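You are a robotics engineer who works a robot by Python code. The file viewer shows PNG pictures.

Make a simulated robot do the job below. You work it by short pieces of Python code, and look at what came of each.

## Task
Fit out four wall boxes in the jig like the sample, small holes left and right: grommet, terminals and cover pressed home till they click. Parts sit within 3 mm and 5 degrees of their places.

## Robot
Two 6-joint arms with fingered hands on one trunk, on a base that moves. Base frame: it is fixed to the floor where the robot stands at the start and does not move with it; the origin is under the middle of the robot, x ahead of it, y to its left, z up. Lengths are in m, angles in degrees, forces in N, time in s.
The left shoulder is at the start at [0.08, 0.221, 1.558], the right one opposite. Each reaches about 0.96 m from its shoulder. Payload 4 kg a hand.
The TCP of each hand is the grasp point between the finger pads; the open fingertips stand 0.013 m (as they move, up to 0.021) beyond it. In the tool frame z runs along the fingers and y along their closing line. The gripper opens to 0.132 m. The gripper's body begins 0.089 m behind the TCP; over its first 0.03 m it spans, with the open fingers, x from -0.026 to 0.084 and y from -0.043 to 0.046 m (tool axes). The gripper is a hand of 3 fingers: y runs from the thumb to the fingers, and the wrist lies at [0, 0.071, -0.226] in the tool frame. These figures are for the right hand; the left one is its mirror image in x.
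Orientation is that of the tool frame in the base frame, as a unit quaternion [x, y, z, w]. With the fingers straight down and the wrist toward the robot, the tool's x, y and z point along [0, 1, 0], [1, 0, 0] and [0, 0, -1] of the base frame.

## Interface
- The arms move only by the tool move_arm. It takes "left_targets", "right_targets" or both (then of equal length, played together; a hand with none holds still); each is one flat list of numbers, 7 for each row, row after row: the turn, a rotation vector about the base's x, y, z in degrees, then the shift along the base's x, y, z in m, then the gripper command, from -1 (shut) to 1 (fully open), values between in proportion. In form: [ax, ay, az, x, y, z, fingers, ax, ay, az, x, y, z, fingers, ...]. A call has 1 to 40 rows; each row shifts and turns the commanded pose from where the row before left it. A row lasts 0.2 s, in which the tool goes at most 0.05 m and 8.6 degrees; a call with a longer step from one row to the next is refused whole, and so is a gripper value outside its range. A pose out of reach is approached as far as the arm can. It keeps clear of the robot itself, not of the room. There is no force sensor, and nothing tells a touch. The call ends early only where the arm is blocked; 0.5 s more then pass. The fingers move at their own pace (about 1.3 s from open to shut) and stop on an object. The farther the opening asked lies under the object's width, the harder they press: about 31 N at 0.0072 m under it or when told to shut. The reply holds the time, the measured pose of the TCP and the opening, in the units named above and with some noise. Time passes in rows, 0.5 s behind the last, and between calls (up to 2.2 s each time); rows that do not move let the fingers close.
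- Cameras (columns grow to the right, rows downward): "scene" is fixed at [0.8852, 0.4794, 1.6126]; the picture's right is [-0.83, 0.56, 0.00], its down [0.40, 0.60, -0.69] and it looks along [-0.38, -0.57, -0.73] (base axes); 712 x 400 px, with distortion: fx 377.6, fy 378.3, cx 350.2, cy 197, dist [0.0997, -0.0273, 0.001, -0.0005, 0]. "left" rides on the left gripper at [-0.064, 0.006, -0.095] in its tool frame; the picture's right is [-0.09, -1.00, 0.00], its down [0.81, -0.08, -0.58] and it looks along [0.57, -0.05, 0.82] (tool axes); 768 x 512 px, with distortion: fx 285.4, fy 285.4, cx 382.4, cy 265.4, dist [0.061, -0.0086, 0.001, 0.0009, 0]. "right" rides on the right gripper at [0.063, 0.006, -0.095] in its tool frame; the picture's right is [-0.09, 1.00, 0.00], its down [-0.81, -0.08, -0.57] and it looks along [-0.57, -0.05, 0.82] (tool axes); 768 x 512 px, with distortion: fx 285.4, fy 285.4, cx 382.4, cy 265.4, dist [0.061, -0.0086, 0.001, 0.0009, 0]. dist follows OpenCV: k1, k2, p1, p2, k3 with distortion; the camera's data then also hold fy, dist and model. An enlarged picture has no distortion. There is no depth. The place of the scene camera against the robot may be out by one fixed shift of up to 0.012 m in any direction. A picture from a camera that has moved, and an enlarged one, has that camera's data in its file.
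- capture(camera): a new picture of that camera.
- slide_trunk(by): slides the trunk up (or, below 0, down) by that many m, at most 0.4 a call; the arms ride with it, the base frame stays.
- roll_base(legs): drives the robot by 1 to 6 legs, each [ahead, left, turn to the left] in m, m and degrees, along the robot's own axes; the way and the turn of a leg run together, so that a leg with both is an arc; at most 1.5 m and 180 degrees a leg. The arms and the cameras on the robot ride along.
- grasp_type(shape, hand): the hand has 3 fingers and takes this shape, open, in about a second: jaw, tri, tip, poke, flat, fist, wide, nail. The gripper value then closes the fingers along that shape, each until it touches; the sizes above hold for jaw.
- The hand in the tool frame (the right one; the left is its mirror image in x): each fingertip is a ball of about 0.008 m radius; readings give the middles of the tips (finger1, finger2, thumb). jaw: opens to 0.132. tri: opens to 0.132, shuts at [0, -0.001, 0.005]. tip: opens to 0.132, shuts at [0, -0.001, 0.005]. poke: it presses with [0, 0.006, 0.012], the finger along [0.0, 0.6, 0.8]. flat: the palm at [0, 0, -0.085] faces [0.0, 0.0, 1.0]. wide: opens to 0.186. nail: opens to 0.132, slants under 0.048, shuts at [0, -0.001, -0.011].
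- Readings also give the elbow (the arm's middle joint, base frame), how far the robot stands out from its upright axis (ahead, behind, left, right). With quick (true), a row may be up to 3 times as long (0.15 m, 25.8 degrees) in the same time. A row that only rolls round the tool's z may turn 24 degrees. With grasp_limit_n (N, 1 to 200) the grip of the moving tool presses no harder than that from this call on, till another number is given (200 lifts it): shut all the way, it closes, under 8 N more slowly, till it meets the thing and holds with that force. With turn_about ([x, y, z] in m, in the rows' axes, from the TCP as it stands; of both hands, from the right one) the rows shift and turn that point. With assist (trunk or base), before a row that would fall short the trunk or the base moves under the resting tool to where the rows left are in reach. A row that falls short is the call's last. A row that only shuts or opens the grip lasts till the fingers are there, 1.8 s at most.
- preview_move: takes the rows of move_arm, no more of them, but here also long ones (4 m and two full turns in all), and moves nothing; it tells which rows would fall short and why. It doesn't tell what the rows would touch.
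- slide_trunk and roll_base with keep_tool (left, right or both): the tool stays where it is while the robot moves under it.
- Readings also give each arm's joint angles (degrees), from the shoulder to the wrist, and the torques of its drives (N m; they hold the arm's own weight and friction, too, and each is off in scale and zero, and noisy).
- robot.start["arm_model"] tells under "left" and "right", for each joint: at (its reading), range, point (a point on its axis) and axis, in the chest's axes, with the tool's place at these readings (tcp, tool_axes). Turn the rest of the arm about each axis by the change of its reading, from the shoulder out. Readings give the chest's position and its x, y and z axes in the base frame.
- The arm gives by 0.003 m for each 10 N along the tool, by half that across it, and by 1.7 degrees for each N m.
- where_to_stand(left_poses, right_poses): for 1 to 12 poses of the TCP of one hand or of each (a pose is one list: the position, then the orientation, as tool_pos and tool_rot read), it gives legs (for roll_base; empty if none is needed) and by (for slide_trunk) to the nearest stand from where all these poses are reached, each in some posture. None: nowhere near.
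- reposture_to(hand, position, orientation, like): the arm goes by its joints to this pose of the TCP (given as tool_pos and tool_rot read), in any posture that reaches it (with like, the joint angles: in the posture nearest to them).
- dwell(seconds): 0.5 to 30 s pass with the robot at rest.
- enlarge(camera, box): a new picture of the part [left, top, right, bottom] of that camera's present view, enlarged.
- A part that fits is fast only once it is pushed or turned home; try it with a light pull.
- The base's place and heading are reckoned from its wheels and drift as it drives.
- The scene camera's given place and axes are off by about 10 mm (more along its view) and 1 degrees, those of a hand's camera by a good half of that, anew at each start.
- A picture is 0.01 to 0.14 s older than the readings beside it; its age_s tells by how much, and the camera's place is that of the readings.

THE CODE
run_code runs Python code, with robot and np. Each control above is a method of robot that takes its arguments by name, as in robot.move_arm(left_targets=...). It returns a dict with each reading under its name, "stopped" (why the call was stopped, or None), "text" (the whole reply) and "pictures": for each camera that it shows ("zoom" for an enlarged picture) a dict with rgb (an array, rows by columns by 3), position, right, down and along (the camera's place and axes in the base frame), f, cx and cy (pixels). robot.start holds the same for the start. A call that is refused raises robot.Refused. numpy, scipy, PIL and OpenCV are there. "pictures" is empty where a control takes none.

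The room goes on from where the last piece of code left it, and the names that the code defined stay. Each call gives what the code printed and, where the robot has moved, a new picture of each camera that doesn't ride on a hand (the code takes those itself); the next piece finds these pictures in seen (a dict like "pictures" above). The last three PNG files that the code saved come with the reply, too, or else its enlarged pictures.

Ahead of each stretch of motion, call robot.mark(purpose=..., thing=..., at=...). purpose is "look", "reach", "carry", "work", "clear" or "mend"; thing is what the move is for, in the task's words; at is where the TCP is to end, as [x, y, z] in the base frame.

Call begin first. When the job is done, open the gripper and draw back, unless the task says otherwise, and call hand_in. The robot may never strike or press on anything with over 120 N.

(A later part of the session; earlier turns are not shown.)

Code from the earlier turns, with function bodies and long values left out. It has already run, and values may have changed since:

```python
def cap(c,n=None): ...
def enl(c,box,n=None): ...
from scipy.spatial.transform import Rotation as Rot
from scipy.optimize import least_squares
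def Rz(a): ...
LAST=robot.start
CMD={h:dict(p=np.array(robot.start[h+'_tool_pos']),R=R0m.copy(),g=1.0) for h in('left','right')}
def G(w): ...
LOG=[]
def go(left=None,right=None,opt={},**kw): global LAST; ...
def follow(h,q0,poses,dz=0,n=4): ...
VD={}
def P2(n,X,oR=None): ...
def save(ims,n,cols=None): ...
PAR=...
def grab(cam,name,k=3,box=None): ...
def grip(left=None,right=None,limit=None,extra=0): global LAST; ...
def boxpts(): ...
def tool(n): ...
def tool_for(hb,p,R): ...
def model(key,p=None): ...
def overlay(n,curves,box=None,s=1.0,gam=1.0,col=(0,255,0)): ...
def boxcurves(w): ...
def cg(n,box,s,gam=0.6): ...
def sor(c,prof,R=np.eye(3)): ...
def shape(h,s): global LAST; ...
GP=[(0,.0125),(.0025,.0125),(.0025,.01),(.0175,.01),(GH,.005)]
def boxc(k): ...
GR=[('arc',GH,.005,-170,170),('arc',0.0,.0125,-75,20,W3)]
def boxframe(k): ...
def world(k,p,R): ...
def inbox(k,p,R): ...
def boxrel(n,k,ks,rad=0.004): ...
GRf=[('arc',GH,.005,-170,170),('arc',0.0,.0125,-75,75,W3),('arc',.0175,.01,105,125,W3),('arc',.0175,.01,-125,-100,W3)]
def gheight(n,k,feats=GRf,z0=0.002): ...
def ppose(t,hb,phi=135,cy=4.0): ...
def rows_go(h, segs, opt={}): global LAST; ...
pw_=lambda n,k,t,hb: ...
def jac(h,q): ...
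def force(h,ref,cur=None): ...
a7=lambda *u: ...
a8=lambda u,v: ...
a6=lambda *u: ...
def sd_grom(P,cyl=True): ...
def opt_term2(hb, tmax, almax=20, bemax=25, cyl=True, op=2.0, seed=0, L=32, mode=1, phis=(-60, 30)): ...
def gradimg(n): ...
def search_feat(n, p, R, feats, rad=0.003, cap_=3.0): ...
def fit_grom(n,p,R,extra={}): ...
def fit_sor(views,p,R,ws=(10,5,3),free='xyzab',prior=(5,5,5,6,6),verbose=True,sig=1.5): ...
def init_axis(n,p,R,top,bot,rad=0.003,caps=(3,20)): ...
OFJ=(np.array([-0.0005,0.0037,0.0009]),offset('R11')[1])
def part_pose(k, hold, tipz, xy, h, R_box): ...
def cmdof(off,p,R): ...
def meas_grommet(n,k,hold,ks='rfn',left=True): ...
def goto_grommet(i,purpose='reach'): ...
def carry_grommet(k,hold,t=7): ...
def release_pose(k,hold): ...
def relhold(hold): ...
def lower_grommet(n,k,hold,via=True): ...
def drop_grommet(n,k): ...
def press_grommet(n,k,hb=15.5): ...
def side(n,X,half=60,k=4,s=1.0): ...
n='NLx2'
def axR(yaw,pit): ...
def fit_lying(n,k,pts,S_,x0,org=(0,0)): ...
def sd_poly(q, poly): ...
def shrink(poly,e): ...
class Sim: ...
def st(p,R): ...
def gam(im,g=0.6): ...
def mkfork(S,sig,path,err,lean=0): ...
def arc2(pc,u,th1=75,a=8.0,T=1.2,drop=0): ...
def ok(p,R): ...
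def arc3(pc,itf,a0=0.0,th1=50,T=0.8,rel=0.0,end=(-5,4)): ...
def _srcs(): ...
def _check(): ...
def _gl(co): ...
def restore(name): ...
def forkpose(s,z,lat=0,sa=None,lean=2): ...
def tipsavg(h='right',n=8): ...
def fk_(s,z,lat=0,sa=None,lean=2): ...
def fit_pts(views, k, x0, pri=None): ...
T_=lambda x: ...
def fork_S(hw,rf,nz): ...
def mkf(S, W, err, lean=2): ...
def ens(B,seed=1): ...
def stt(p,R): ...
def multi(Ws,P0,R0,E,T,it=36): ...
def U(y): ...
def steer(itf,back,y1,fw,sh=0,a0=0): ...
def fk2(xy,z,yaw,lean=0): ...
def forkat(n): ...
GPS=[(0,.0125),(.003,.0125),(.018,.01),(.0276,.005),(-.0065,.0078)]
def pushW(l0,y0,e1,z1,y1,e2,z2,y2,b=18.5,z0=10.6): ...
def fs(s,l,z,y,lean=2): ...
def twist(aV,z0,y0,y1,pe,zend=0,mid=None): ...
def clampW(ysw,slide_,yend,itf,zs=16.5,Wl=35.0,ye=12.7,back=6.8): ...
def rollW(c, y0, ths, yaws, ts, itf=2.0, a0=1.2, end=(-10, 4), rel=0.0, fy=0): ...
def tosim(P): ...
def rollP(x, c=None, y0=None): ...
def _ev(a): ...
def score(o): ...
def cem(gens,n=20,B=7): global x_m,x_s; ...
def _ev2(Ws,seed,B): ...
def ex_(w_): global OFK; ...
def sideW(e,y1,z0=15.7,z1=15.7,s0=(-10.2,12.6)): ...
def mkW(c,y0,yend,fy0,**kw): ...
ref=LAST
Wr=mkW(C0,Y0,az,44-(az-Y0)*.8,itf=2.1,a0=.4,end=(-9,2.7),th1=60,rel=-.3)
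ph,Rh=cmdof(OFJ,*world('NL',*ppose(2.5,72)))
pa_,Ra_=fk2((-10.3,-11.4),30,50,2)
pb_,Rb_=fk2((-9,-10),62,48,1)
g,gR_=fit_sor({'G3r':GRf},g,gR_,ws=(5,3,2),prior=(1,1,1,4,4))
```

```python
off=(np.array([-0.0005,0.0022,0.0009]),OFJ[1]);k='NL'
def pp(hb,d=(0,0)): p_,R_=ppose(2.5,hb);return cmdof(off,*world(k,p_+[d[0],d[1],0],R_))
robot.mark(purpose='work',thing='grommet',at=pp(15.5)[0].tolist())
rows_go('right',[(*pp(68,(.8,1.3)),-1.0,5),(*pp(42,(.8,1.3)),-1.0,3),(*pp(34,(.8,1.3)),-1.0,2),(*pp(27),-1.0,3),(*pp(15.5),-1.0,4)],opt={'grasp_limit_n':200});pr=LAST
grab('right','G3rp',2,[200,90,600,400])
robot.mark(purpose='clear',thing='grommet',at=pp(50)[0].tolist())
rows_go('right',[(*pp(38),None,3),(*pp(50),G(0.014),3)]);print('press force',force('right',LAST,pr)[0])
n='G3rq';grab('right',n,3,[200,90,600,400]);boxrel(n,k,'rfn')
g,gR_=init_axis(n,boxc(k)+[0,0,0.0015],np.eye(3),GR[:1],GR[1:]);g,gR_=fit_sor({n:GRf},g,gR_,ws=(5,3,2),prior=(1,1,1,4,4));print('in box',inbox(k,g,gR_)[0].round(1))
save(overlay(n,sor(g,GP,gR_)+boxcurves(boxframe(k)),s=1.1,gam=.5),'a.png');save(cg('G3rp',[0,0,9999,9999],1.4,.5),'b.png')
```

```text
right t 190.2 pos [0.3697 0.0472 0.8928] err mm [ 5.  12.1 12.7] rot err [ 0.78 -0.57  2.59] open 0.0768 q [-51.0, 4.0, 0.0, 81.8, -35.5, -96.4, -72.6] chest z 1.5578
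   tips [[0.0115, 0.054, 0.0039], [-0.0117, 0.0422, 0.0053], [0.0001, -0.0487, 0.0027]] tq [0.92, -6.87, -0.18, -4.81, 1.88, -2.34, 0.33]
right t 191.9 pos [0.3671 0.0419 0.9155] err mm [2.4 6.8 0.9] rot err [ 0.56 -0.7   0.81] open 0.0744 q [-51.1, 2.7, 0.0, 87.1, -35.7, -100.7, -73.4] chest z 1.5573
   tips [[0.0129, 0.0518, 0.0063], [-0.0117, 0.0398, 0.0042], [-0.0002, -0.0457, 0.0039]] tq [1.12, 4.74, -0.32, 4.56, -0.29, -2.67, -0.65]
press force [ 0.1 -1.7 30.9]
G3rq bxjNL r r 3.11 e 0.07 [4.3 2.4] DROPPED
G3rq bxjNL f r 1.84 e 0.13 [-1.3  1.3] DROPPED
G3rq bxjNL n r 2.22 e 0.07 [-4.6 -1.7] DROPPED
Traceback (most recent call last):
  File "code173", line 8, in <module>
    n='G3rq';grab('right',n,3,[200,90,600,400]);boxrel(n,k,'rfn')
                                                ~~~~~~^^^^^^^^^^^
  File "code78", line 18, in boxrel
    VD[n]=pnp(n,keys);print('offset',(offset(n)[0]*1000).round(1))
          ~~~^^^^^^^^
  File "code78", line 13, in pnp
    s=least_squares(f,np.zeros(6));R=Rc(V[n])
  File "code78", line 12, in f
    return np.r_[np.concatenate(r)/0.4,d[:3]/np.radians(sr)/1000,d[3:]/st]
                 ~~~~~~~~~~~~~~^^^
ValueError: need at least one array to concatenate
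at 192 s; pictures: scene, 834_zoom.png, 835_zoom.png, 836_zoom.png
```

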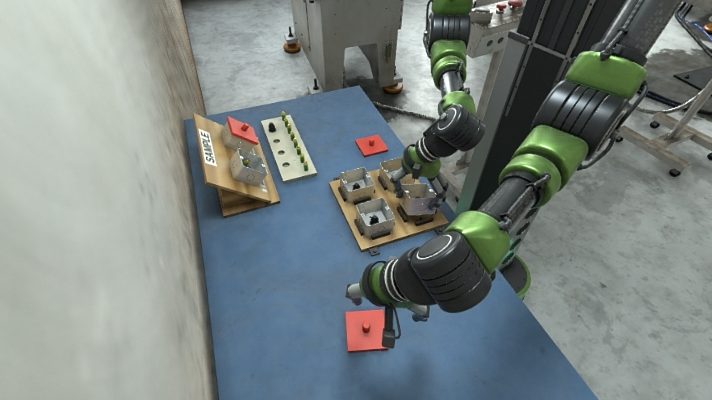

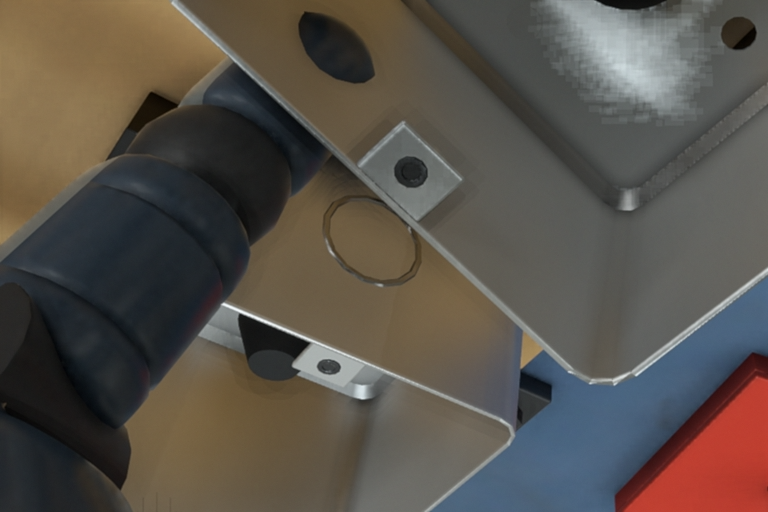

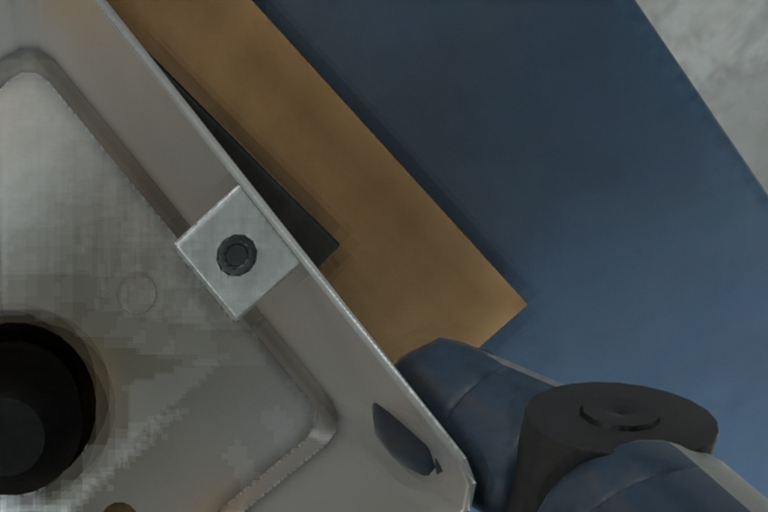

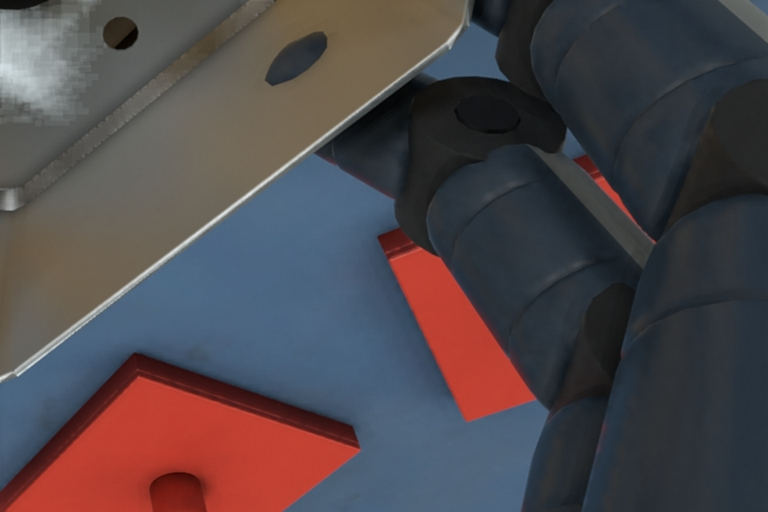

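```python
r=cap('right');grab('right','X1',3,[200,90,600,400]);save(cg('X1',[0,0,9999,9999],1.0,.5),'a.png')
z=enl('scene',[365,155,475,235]);save([gam(z['rgb']),side('X1L',boxc('NL')+[0,0,0.04],45,4,1.0)],'b.png',1)
print(LAST['text']);print(LOG[-2]['text'])
```

```text
clock: 191.9
left_tool_pos: [0.6385, 0.2532, 0.99]
left_tool_rot: [-0.38, 0.916, -0.05, -0.121]
left_opening: 0.0904
left_shape: jaw
left_fingertips: [[-0.012, 0.0535, 0.0046], [0.0119, 0.0525, 0.0048], [-0.0001, -0.0539, 0.0041]]
left_joint angles: [12.6, 29.4, 0.0, 60.4, 41.2, -79.4, 123.8]
left_joint torques: [-0.02, 14.76, -0.77, 7.42, 0.67, 0.03, 0.0]
left_elbow: [0.2899, 0.2689, 1.2491]
right_tool_pos: [0.3671, 0.0419, 0.9155]
right_tool_rot: [-0.271, 0.962, 0.026, 0.001]
right_opening: 0.0744
right_shape: tip
right_fingertips: [[0.0129, 0.0518, 0.0063], [-0.0117, 0.0398, 0.0042], [-0.0002, -0.0457, 0.0039]]
right_joint angles: [-51.1, 2.7, 0.0, 87.1, -35.7, -100.7, -73.4]
right_joint torques: [1.12, 4.74, -0.32, 4.56, -0.29, -2.67, -0.65]
right_elbow: [0.1155, -0.1766, 1.1827]
right joints allow a turn about the tool's z of: [20.0, -90.0]
trunk travel left (down, up): [-0.811, 0.029]
robot x, y, heading: [-0.0013, -0.0034, -0.1]
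stands out: [0.724, 0.29, 0.409, 0.319]
chest position: [0.0047, 0.0034, 1.5573]
chest axes: [[1.0, -0.0001, -0.0034], [0.0001, 1.0, -0.0019], [0.0034, 0.0019, 1.0]]
clock: 190.2
left_tool_pos: [0.6376, 0.2535, 0.9893]
left_tool_rot: [-0.38, 0.916, -0.05, -0.119]
left_opening: 0.0904
left_shape: jaw
left_fingertips: [[-0.012, 0.0535, 0.0046], [0.0119, 0.0525, 0.0048], [-0.0001, -0.0539, 0.0041]]
left_joint angles: [12.6, 29.6, 0.0, 59.9, 41.2, -79.2, 123.7]
left_joint torques: [-0.33, 15.25, -0.96, 7.59, 0.67, 0.08, -0.05]
left_elbow: [0.2916, 0.2671, 1.2481]
right_tool_pos: [0.3697, 0.0472, 0.8928]
right_tool_rot: [-0.286, 0.958, 0.028, 0.0]
right_opening: 0.0768
right_shape: tip
right_fingertips: [[0.0115, 0.054, 0.0039], [-0.0117, 0.0422, 0.0053], [0.0001, -0.0487, 0.0027]]
right_joint angles: [-51.0, 4.0, 0.0, 81.8, -35.5, -96.4, -72.6]
right_joint torques: [0.92, -6.87, -0.18, -4.81, 1.88, -2.34, 0.33]
right_elbow: [0.1197, -0.1724, 1.1872]
right joints allow a turn about the tool's z of: [40.0, -90.0]
trunk travel left (down, up): [-0.811, 0.029]
robot x, y, heading: [-0.0011, -0.0032, -0.1]
stands out: [0.723, 0.29, 0.409, 0.32]
chest position: [0.0039, 0.0018, 1.5578]
chest axes: [[1.0, 0.0001, -0.0016], [-0.0002, 1.0, -0.0013], [0.0016, 0.0013, 1.0]]
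at 192 s; pictures: a.png, b.png
```

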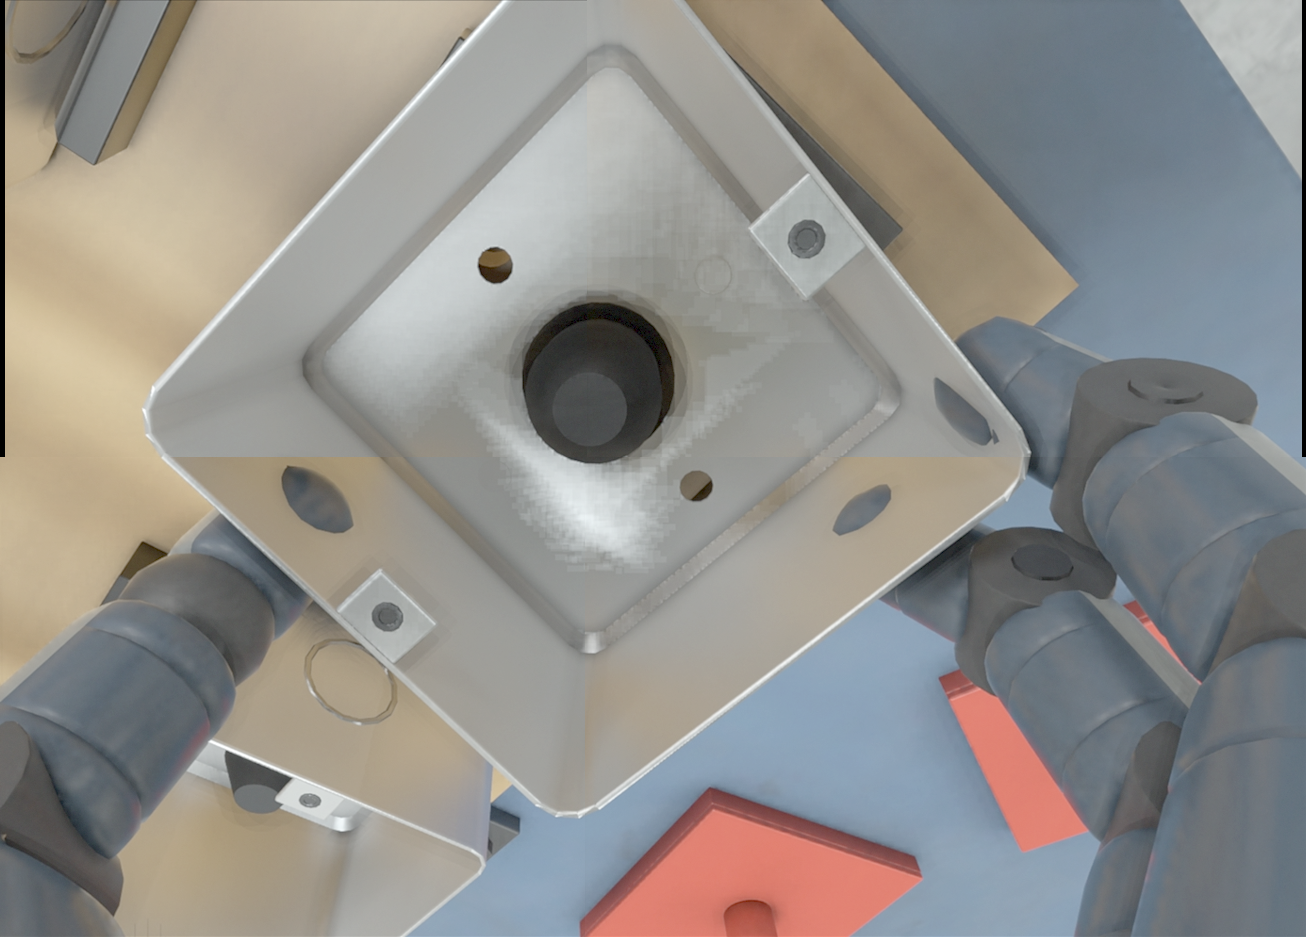

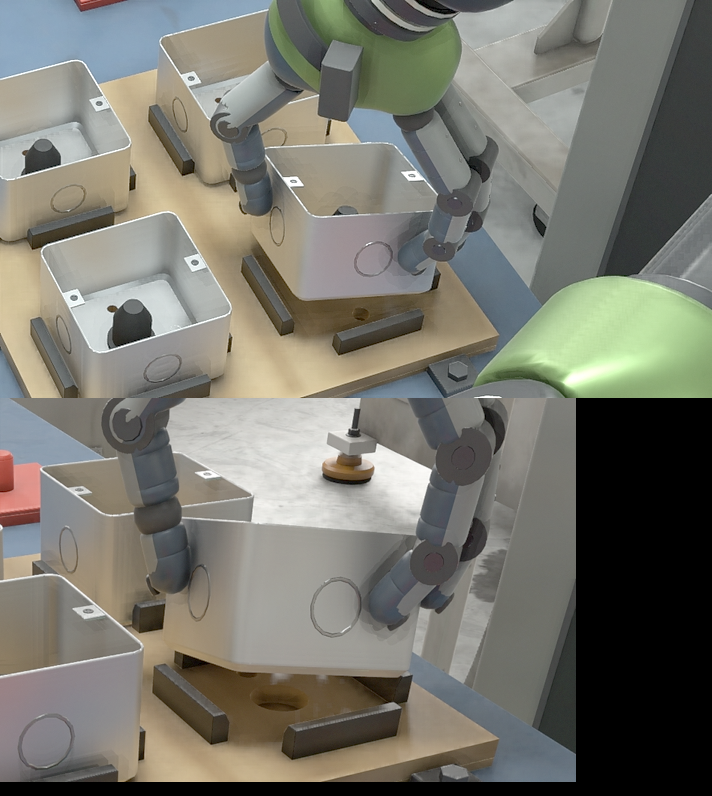

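```python
pts5={'l':(696,486),'r':(495,265),'n':(806,239),'f':(387,617)}
def fitbox(n,pts,p0,R0):
    bp=boxpts()
    def res(x):
        R=Rot.from_rotvec(x[3:]).as_matrix()@R0;return np.concatenate([P2(n,p0+x[:3]+R@np.array(bp[k]))-pts[k] for k in pts])
    s=least_squares(res,np.zeros(6),x_scale=[1e-3]*3+[.02]*3);print(s.fun.round(1));return p0+s.x[:3],Rot.from_rotvec(s.x[3:]).as_matrix()@R0
bw=fitbox('X1',pts5,boxc('NL')+[0,0,0.02],boxframe('NL')[1]);pb,Rb=inbox('NL',*bw);print(pb.round(1),np.degrees(Rot.from_matrix(Rb).as_rotvec()).round(1))
for sx in(1,-1):
    for sy in(1,-1): print(sx,sy,(pb+Rb@[35.6*sx,35.6*sy,-1.5]).round(1))
save([overlay('X1',boxcurves(bw),s=0.9,gam=.5),overlay('X1L',boxcurves(bw),s=1.6,gam=.6)[::-1,::-1].copy()],'a.png')
print(force('right',LOG[-3]),model('jigNL.c'),boxc('NL'),PAR['jig.a'],PAR['zj'])
```

```text
[ 0.1 -0.1 -0.1  0.1  0.   0.  -0.1 -0. ]
[ 3.4  0.9 16.1] [15.5 -9.3 -7.7]
1 1 [42.4 29.8 29.5]
1 -1 [ 34.6 -38.1   9.9]
-1 1 [-27.2  40.8  19.5]
-1 -1 [-35.  -27.2  -0.1]
(array([ 7.4,  7.4, -1.6]), array([-0.19,  1.  , -0.71,  0.02, -0.11,  0.21])) [0.3626 0.0416 0.8606] [0.3621 0.0409 0.8611] -14.137400151117706 0.8606323153823007
at 192 s; pictures: a.png
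```

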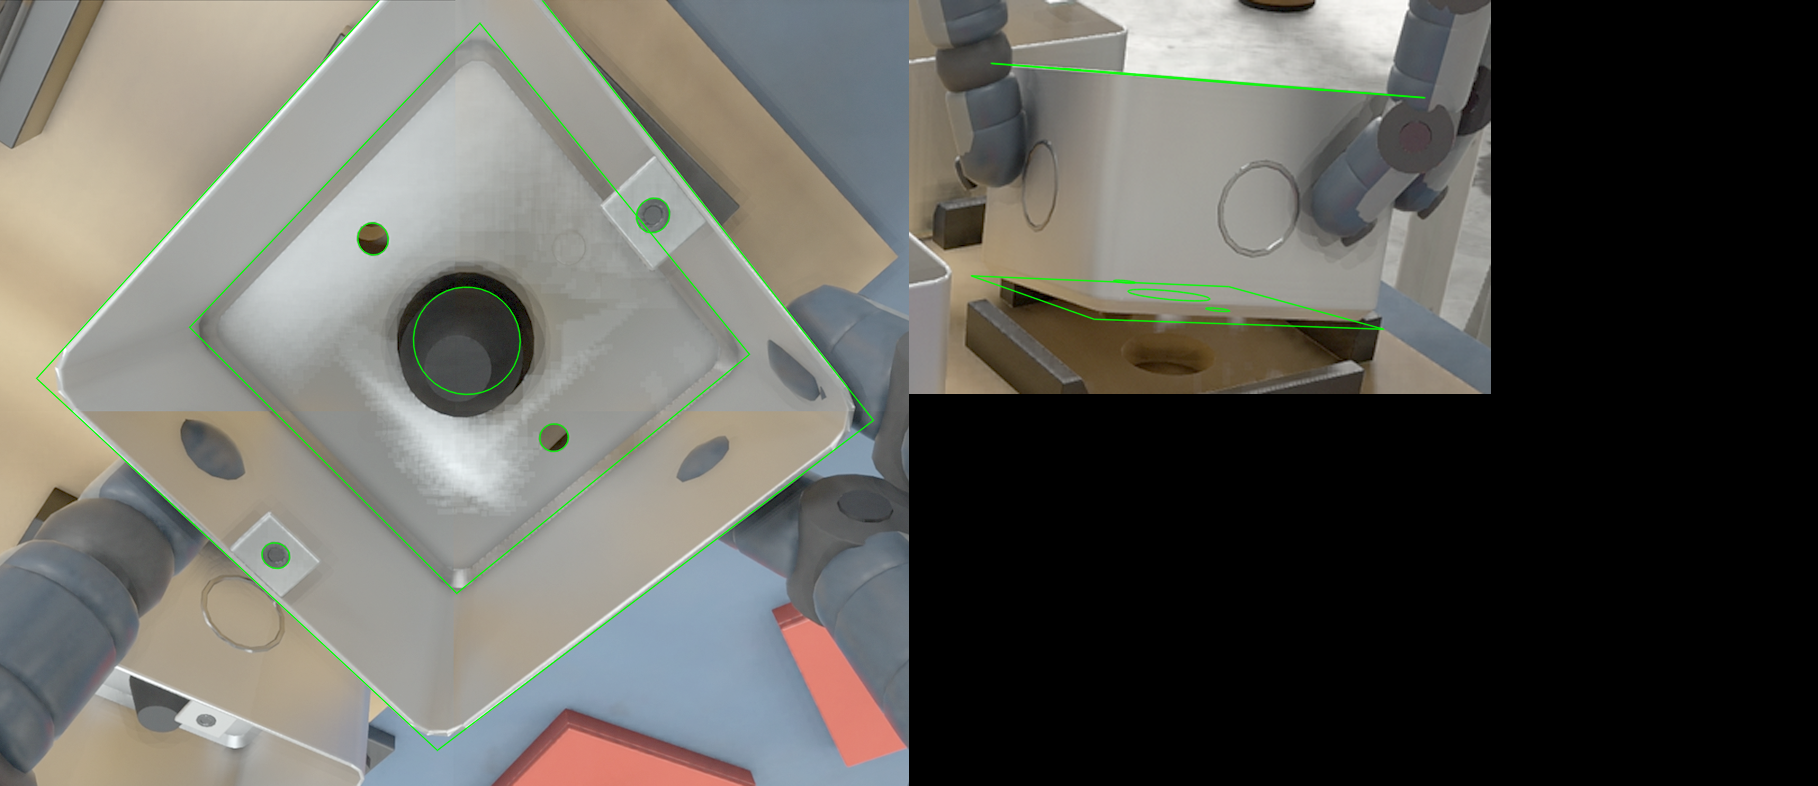

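```python
tp,tR=tool('X1');hb=(tR.T@(bw[0]-tp),tR.T@bw[1]);print(hb[0]*1000)
nc,Rn=model('jigNL.c'),Rz(PAR['jig.a']);nc=nc+[0,0,0.0005]
def bpose(p,rv): return nc+Rn@np.array(p)/1000,Rn@Rot.from_rotvec(np.radians(rv)).as_matrix()
def barclear(w):
    t=np.linspace(-33,33,34);P=np.array([(a,b,z) for z in np.arange(-1.5,16,1.) for s_ in(37.5,-37.5) for t_ in t for a,b in((s_,t_),(t_,s_))])/1000;Q=((w[0]+P@w[1].T-nc)@Rn)*1000;o=[]
    for ax,sg in((0,1),(0,-1),(1,1),(1,-1)): o.append(np.maximum.reduce([38.7-sg*Q[:,ax],np.abs(Q[:,1-ax])-22,Q[:,2]-8.5]).min().round(1))
    return o,Q[:,2].min().round(1)
print(barclear(bw))
offU=(np.array([-0.0005,0.0022,0.0009]),np.eye(3))
seq=[((4.5,3,19),(14,-9,-3)),((3,2.5,17),(10,-7,0)),((1.2,1,12),(4,-3,0))]
Wq=[]
for p_,rv in seq+[((0,0,0.5),(0,0,0))]: w_=bpose(p_,rv);print(barclear(w_));Wq.append(cmdof(offU,*tool_for(hb,*w_)))
print(follow('right',LAST['right_joint angles'],Wq));print([w_[0] for w_ in Wq],CMD['right']['p'])
```

```text
[ 2.5962 -0.6124 37.7176]
([np.float64(5.3), np.float64(1.0), np.float64(8.4), np.float64(-0.1)], np.float64(-0.3))
([np.float64(7.3), np.float64(4.2), np.float64(9.6), np.float64(4.0)], np.float64(3.5))
([np.float64(6.2), np.float64(4.2), np.float64(9.5), np.float64(3.7)], np.float64(5.0))
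([np.float64(2.2), np.float64(2.4), np.float64(3.3), np.float64(2.2)], np.float64(6.2))
([np.float64(1.2), np.float64(1.2), np.float64(1.2), np.float64(1.2)], np.float64(-1.0))
(np.float64(0.0), np.float64(12.4), 26, [[-51, 4, 0, 85, -37, -99, -78], [-52, 7, 0, 81, -38, -100, -82], [-51, 12, 0, 73, -37, -103, -85], [-51, 16, 0, 64, -37, -102, -85]])
[array([0.3706, 0.0425, 0.9169]), array([0.3707, 0.0449, 0.9146]), array([0.372 , 0.047 , 0.9086]), array([0.3731, 0.0483, 0.8961])] [0.3647 0.0351 0.9146]
at 192 s; pictures: none, as the robot has not moved
```

```python
robot.mark(purpose='mend',thing='wall box',at=Wq[3][0].tolist())
rows_go('right',[(*Wq[0],None,3),(*Wq[1],None,2),(*Wq[2],None,3)],opt={'grasp_limit_n':14})
cap('right');grab('right','X2',3,[200,90,600,400]);tp,tR=tool('X2');w_=(tp+tR@hb[0],tR@hb[1])
save(overlay('X2',boxcurves(w_),s=1.0,gam=.5),'a.png');side('X2L',boxc('NL')+[0,0,0.03],40,5);save(overlay('X2L',boxcurves(w_),s=1.6,gam=.6)[::-1,::-1].copy(),'b.png')
```

```text
right t 193.9 pos [0.3738 0.052  0.9104] err mm [1.8 5.  1.8] rot err [ 0.14 -0.28  0.25] open 0.0713 q [-51.8, 11.8, 0.0, 73.5, -37.8, -102.9, -84.5] chest z 1.5576
   tips [[0.012, 0.0498, 0.0048], [-0.0117, 0.0368, 0.0051], [0.0, -0.044, 0.0044]] tq [0.83, 10.03, 0.29, 5.5, -0.22, -1.18, -0.25]
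at 194 s; pictures: scene, a.png, b.png
```

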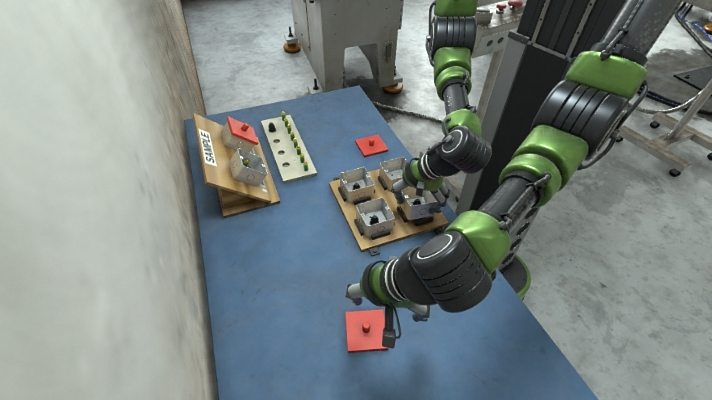

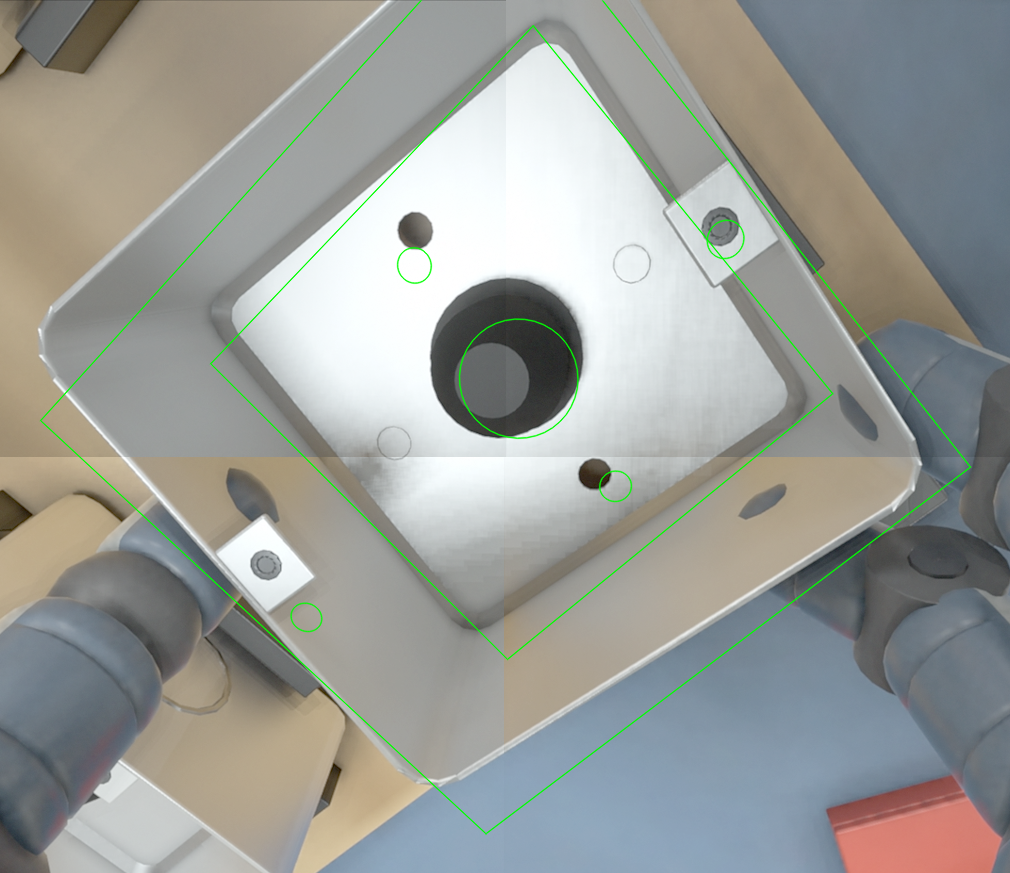

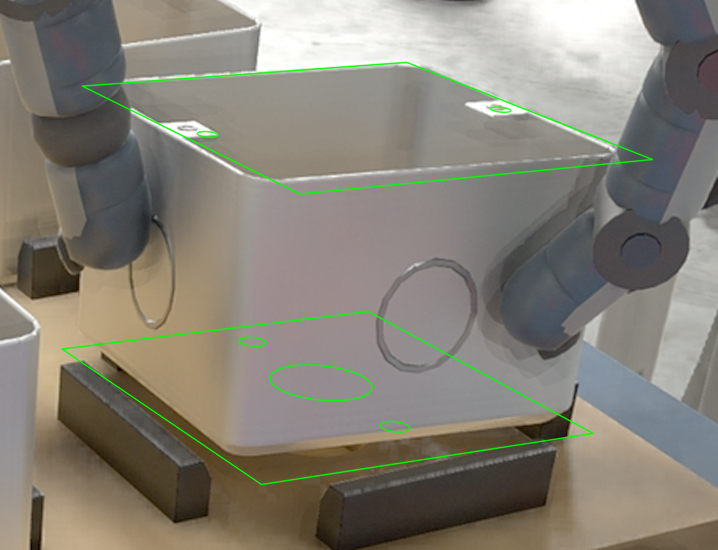

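```python
a_=np.concatenate([P2('X2',np.array(c_)) for c_ in boxcurves(w_)]);o_=np.maximum((a_.min(0)-40).astype(int),0)
bw=fitbox('X2',{k:np.array(v)+o_ for k,v in {'l':(594,474),'r':(415,230),'n':(720,227),'f':(265,564)}.items()},*w_)
pb=Rn.T@(bw[0]-nc)*1000;Rb=Rn.T@bw[1];print(pb.round(1),np.degrees(Rot.from_matrix(Rb).as_rotvec()).round(1),barclear(bw))
for sx in(1,-1):
    for sy in(1,-1): print(sx,sy,(pb+Rb@[35.6*sx,35.6*sy,-1.5]).round(1))
tp,tR=tool('X2');print([(bw[1].T@(tp+tR@np.array(t_)-bw[0])*1000).round(1) for t_ in LAST['right_fingertips']],force('right',LOG[-4]))
save(overlay('X2L',boxcurves(bw),s=1.6,gam=.6)[::-1,::-1].copy(),'b.png')
```

```text
[-0.2 -0.3  0.3  0.2  0.  -0.1 -0.1  0.1]
[ 2.2  0.7 11.5] [ 5.3 -2.3 -5.7] ([np.float64(1.1), np.float64(0.9), np.float64(3.9), np.float64(-0.1)], np.float64(5.4))
1 1 [41.1 32.5 14.6]
1 -1 [ 34.2 -38.1   7.9]
-1 1 [-29.7  39.7  12.1]
-1 -1 [-36.6 -30.9   5.4]
[array([-42.8,  30.7,  33.8]), array([-19.9,  43.4,  26.8]), array([43.8, -7.3, 32.6])] (array([ 3.4,  1.7, -1.9]), array([ 0.09,  1.75, -1.56, -0.  , -0.06,  0.05]))
at 194 s; pictures: b.png
```

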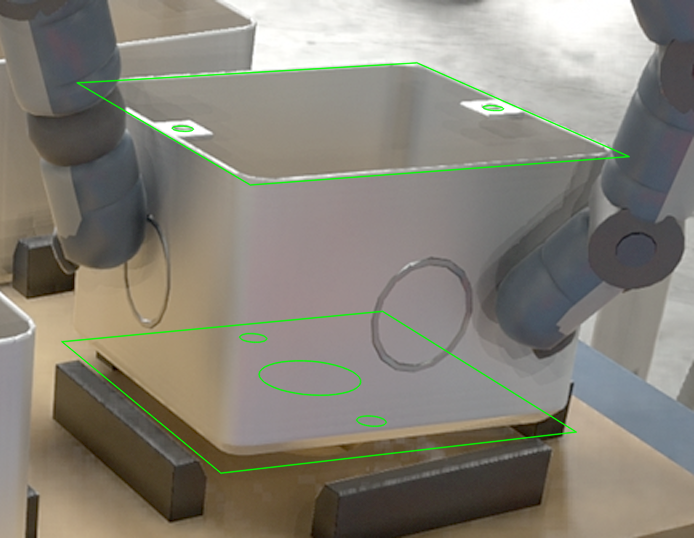

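```python
hb=(tR.T@(bw[0]-tp),tR.T@bw[1]);oo_=(OFJ[0],np.eye(3))
Wq=[cmdof(oo_,*tool_for(hb,*bpose(p_,rv))) for p_,rv in(((0.6,0.6,11),(2,-1,1.5)),((0.3,0.3,6),(0.5,0,1.8)),((0.3,0.3,0),(0,0,1.8)))]
print(follow('right',LAST['right_joint angles'],Wq))
rows_go('right',[(*Wq[0],None,2),(*Wq[1],None,2),(*Wq[2],None,2)],opt={'grasp_limit_n':6})
cap('right');grab('right','X3',3,[200,90,600,400]);w_=bpose((0,0,0),(0,0,0))
save(overlay('X3',boxcurves(w_),s=1.0,gam=.5),'a.png');side('X3L',boxc('NL')+[0,0,0.03],40,5);save(overlay('X3L',boxcurves(w_),s=1.6,gam=.6)[::-1,::-1].copy(),'b.png')
```

```text
(np.float64(0.0), np.float64(12.7), 11, [[-53, 13, 0, 70, -40, -100, -90], [-53, 15, 0, 66, -40, -100, -91], [-53, 16, 0, 64, -40, -99, -90]])
right t 195.4 pos [0.3737 0.0603 0.8991] err mm [0.3 7.6 3. ] rot err [-0.05  0.03  0.25] open 0.0679 q [-53.4, 15.9, 0.0, 64.7, -39.8, -99.8, -89.9] chest z 1.5575
   tips [[0.0117, 0.0476, 0.0054], [-0.0114, 0.0361, 0.0045], [0.0003, -0.0431, 0.0042]] tq [0.79, 11.09, -0.21, 4.84, -0.66, -0.23, 0.2]
at 195 s; pictures: scene, a.png, b.png
```

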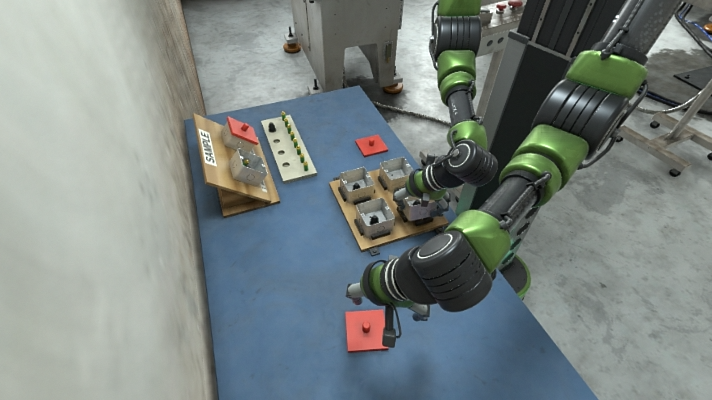

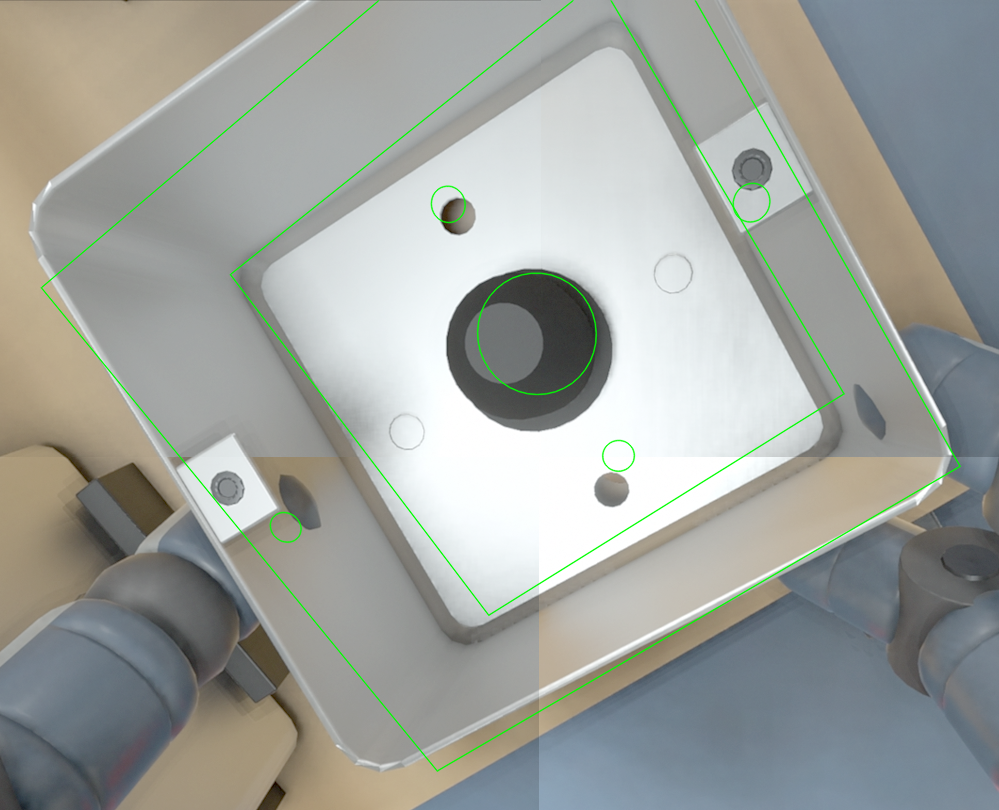

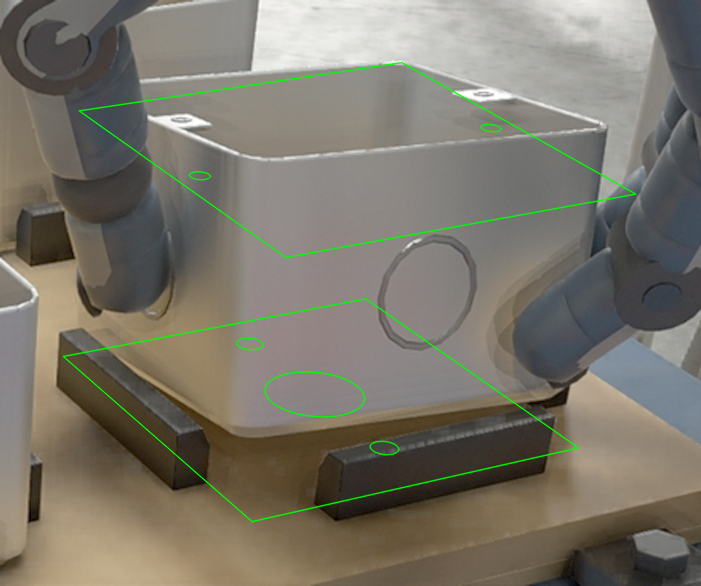

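```python
a_=np.concatenate([P2('X3',np.array(c_)) for c_ in boxcurves(w_)]);o_=np.maximum((a_.min(0)-40).astype(int),0)
bw=fitbox('X3',{k:np.array(v)+o_ for k,v in {'l':(612,489),'r':(458,215),'n':(752,168),'f':(227,488)}.items()},*w_)
pb=Rn.T@(bw[0]-nc)*1000;Rb=Rn.T@bw[1];print(pb.round(1),np.degrees(Rot.from_matrix(Rb).as_rotvec()).round(1),barclear(bw))
for sx in(1,-1):
    for sy in(1,-1): print(sx,sy,(pb+Rb@[35.6*sx,35.6*sy,-1.5]).round(1))
tp,tR=tool('X3');print([(bw[1].T@(tp+tR@np.array(t_)-bw[0])*1000).round(1) for t_ in LAST['right_fingertips']],[(Rn.T@(tp+tR@np.array(t_)-nc)*1000).round(1) for t_ in LAST['right_fingertips']],force('right',LOG[-5]))
save(overlay('X3L',boxcurves(bw),s=1.6,gam=.6)[::-1,::-1].copy(),'b.png');z=enl('scene',[380,170,460,230]);save(gam(z['rgb']),'a.png')
```

```text
[ 0.  -0.3  0.   0.2  0.1  0.  -0.1 -0. ]
[0.9 2.3 6.8] [ 8.9 -2.  -3.9] ([np.float64(-0.4), np.float64(0.3), np.float64(1.8), np.float64(1.1)], np.float64(-1.5))
1 1 [38.8 35.1 11.8]
1 -1 [ 34.2 -35.1   0.8]
-1 1 [-32.2  40.2   9.8]
-1 -1 [-36.8 -30.   -1.3]
[array([-43. ,  30.5,  24.4]), array([-23.3,  44.8,  15.9]), array([44.2,  2.8, 25.8])] [array([-40.8,  31.7,  34.4]), array([-19.9,  45.7,  28.7]), array([44.1, -2. , 34. ])] (array([-0.9,  0.9,  1.7]), array([-0.87,  2.16, -2.17, -0.02, -0.07,  0.1 ]))
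at 195 s; pictures: b.png, a.png
```

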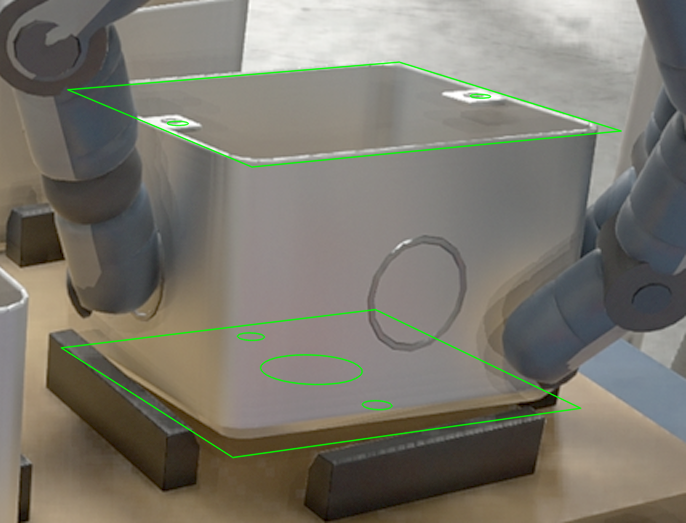

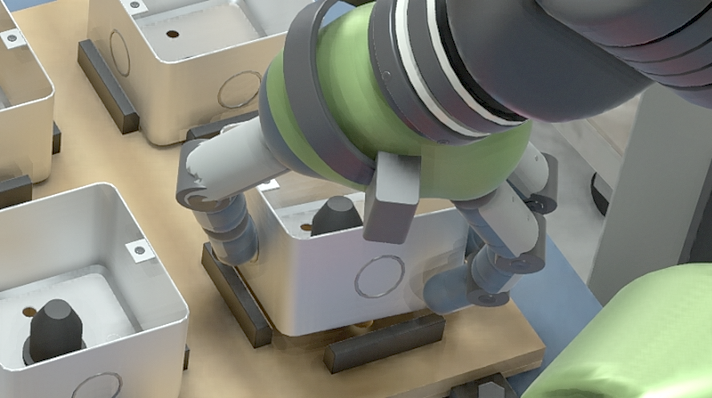

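```python
rows_go('right',[(None,None,G(0.08),1),(None,None,G(0.09),2)],opt={'grasp_limit_n':200})
cap('right');grab('right','X4',3,[200,90,600,400]);w_=bpose((0,0,0),(0,0,0))
save(overlay('X4',boxcurves(w_),box=np.array([0,0,9999,9999]),s=1.0,gam=.5),'a.png');side('X4L',boxc('NL')+[0,0,0.03],40,5);save(overlay('X4L',boxcurves(w_),s=1.6,gam=.6)[::-1,::-1].copy(),'b.png')
```

```text
right t 197.2 pos [0.3733 0.057  0.8955] err mm [-0.1  4.3 -0.6] rot err [-0.07 -0.25  0.13] open 0.0908 q [-53.3, 15.9, 0.0, 64.2, -39.9, -99.7, -89.5] chest z 1.5578
   tips [[0.0127, 0.053, 0.0057], [-0.0121, 0.0529, 0.0059], [0.0, -0.054, 0.0037]] tq [0.74, 13.57, -0.19, 6.57, -0.48, -0.43, 0.0]
at 197 s; pictures: scene, a.png, b.png
```

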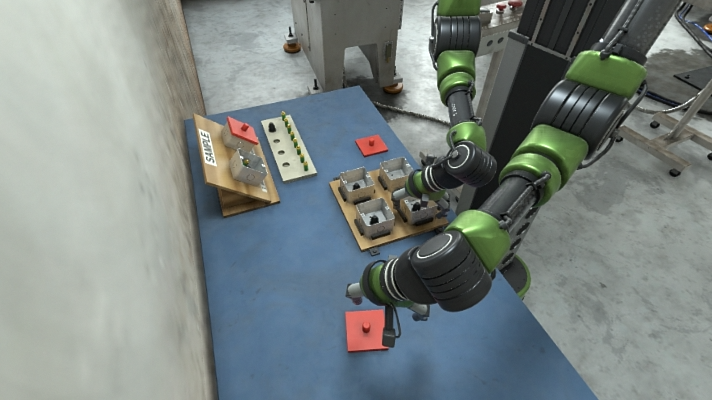

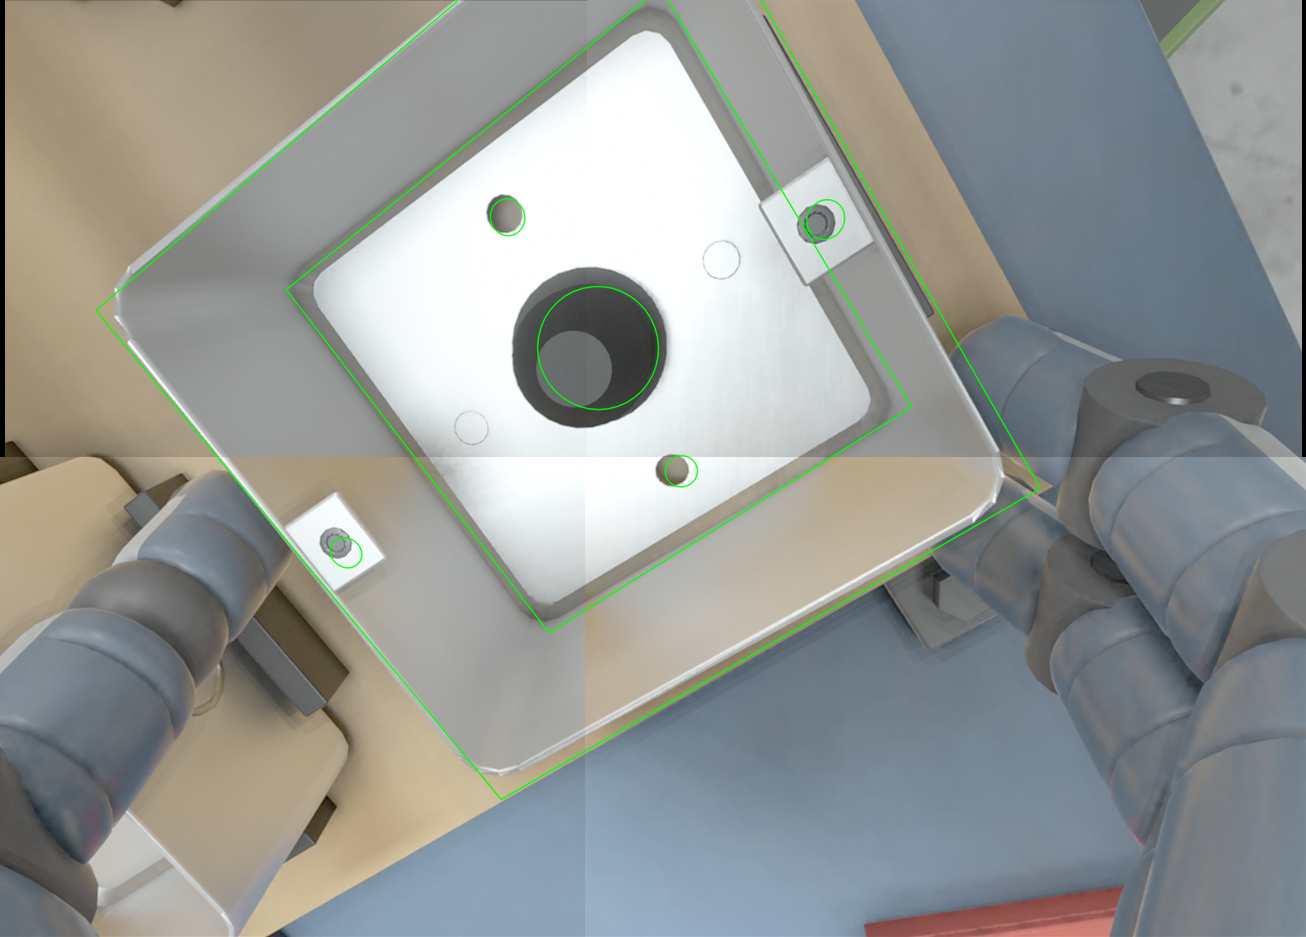

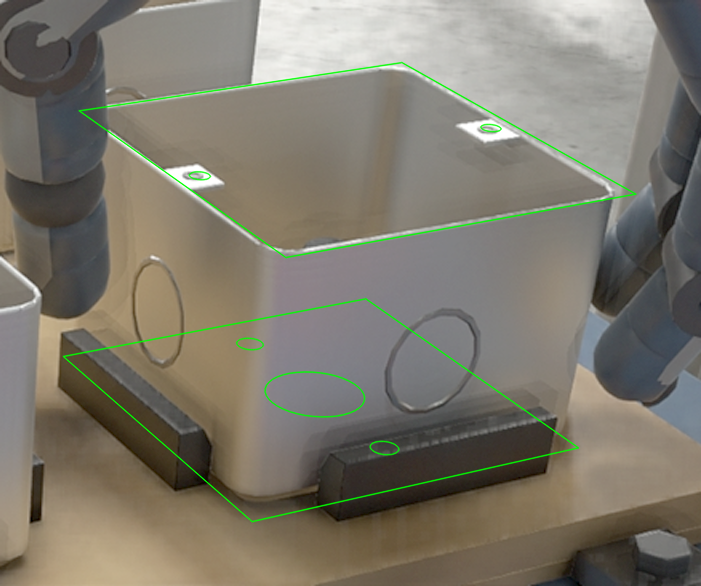

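```python
c_=CMD['right'];off=(np.array([-0.0005,0.003,0.0009]),OFJ[1]);k='NL';ph,Rh=pp(70)
robot.mark(purpose='clear',thing='wall box',at=ph.tolist())
go(None,[(c_['p']+[0,0,0.043],None,None,0.015),(ph+[0,0,0.004],Rh,None)])
grip(None,-1.0)
cap('right');n='G3s';grab('right',n,3,[200,90,600,400]);boxrel(n,k,'rfn')
g,gR_=init_axis(n,boxc(k)+[0,0,0.002],np.eye(3),GR[:1],GR[1:]);g,gR_=fit_sor({n:GRf},g,gR_,ws=(5,3,2),prior=(1,1,1,4,4));print('in box',inbox(k,g,gR_)[0].round(1))
save(overlay(n,sor(g,GP,gR_)+boxcurves(boxframe(k)),s=1.3,gam=.5),'a.png')
```

```text
right t 199.4 pos [0.3641 0.0384 0.9402] err mm [-0.6  4.1  1.6] rot err [-0.08  0.33  0.23] open 0.0908 q [-50.9, 2.8, 0.0, 91.1, -36.0, -105.2, -76.2] chest z 1.5586
right t 203.3 pos [0.3641 0.0385 0.9401] err mm [-0.6  4.2  1.5] rot err [0.   0.47 0.12] open 0.0 q [-50.8, 2.8, 0.0, 91.1, -36.0, -105.2, -76.2] chest z 1.5586
[[0.0118, 0.005, 0.004], [-0.0123, 0.004, 0.0042], [0.0003, -0.0004, 0.001]]
G3s bxjNL f r 13.17 e 0.14 [ 8.7 -2.5] DROPPED
G3s pose corr (base) mm [-1.  -1.1 -0.9] deg [ 0.03 -0.36  0.27] cost 4.0
offset [-0.5  3.1  0.4]
fit [0.3624 0.0408 0.8625] tilt [-0.2  0. ] [('G3s', [(0, -0.0, 0.6), (1, 0.1, 0.3), (2, 0.4, 0.1), (3, 0.3, 0.1)])]
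in box [ 0.3 -0.   1.3]
at 203 s; pictures: scene, a.png
```

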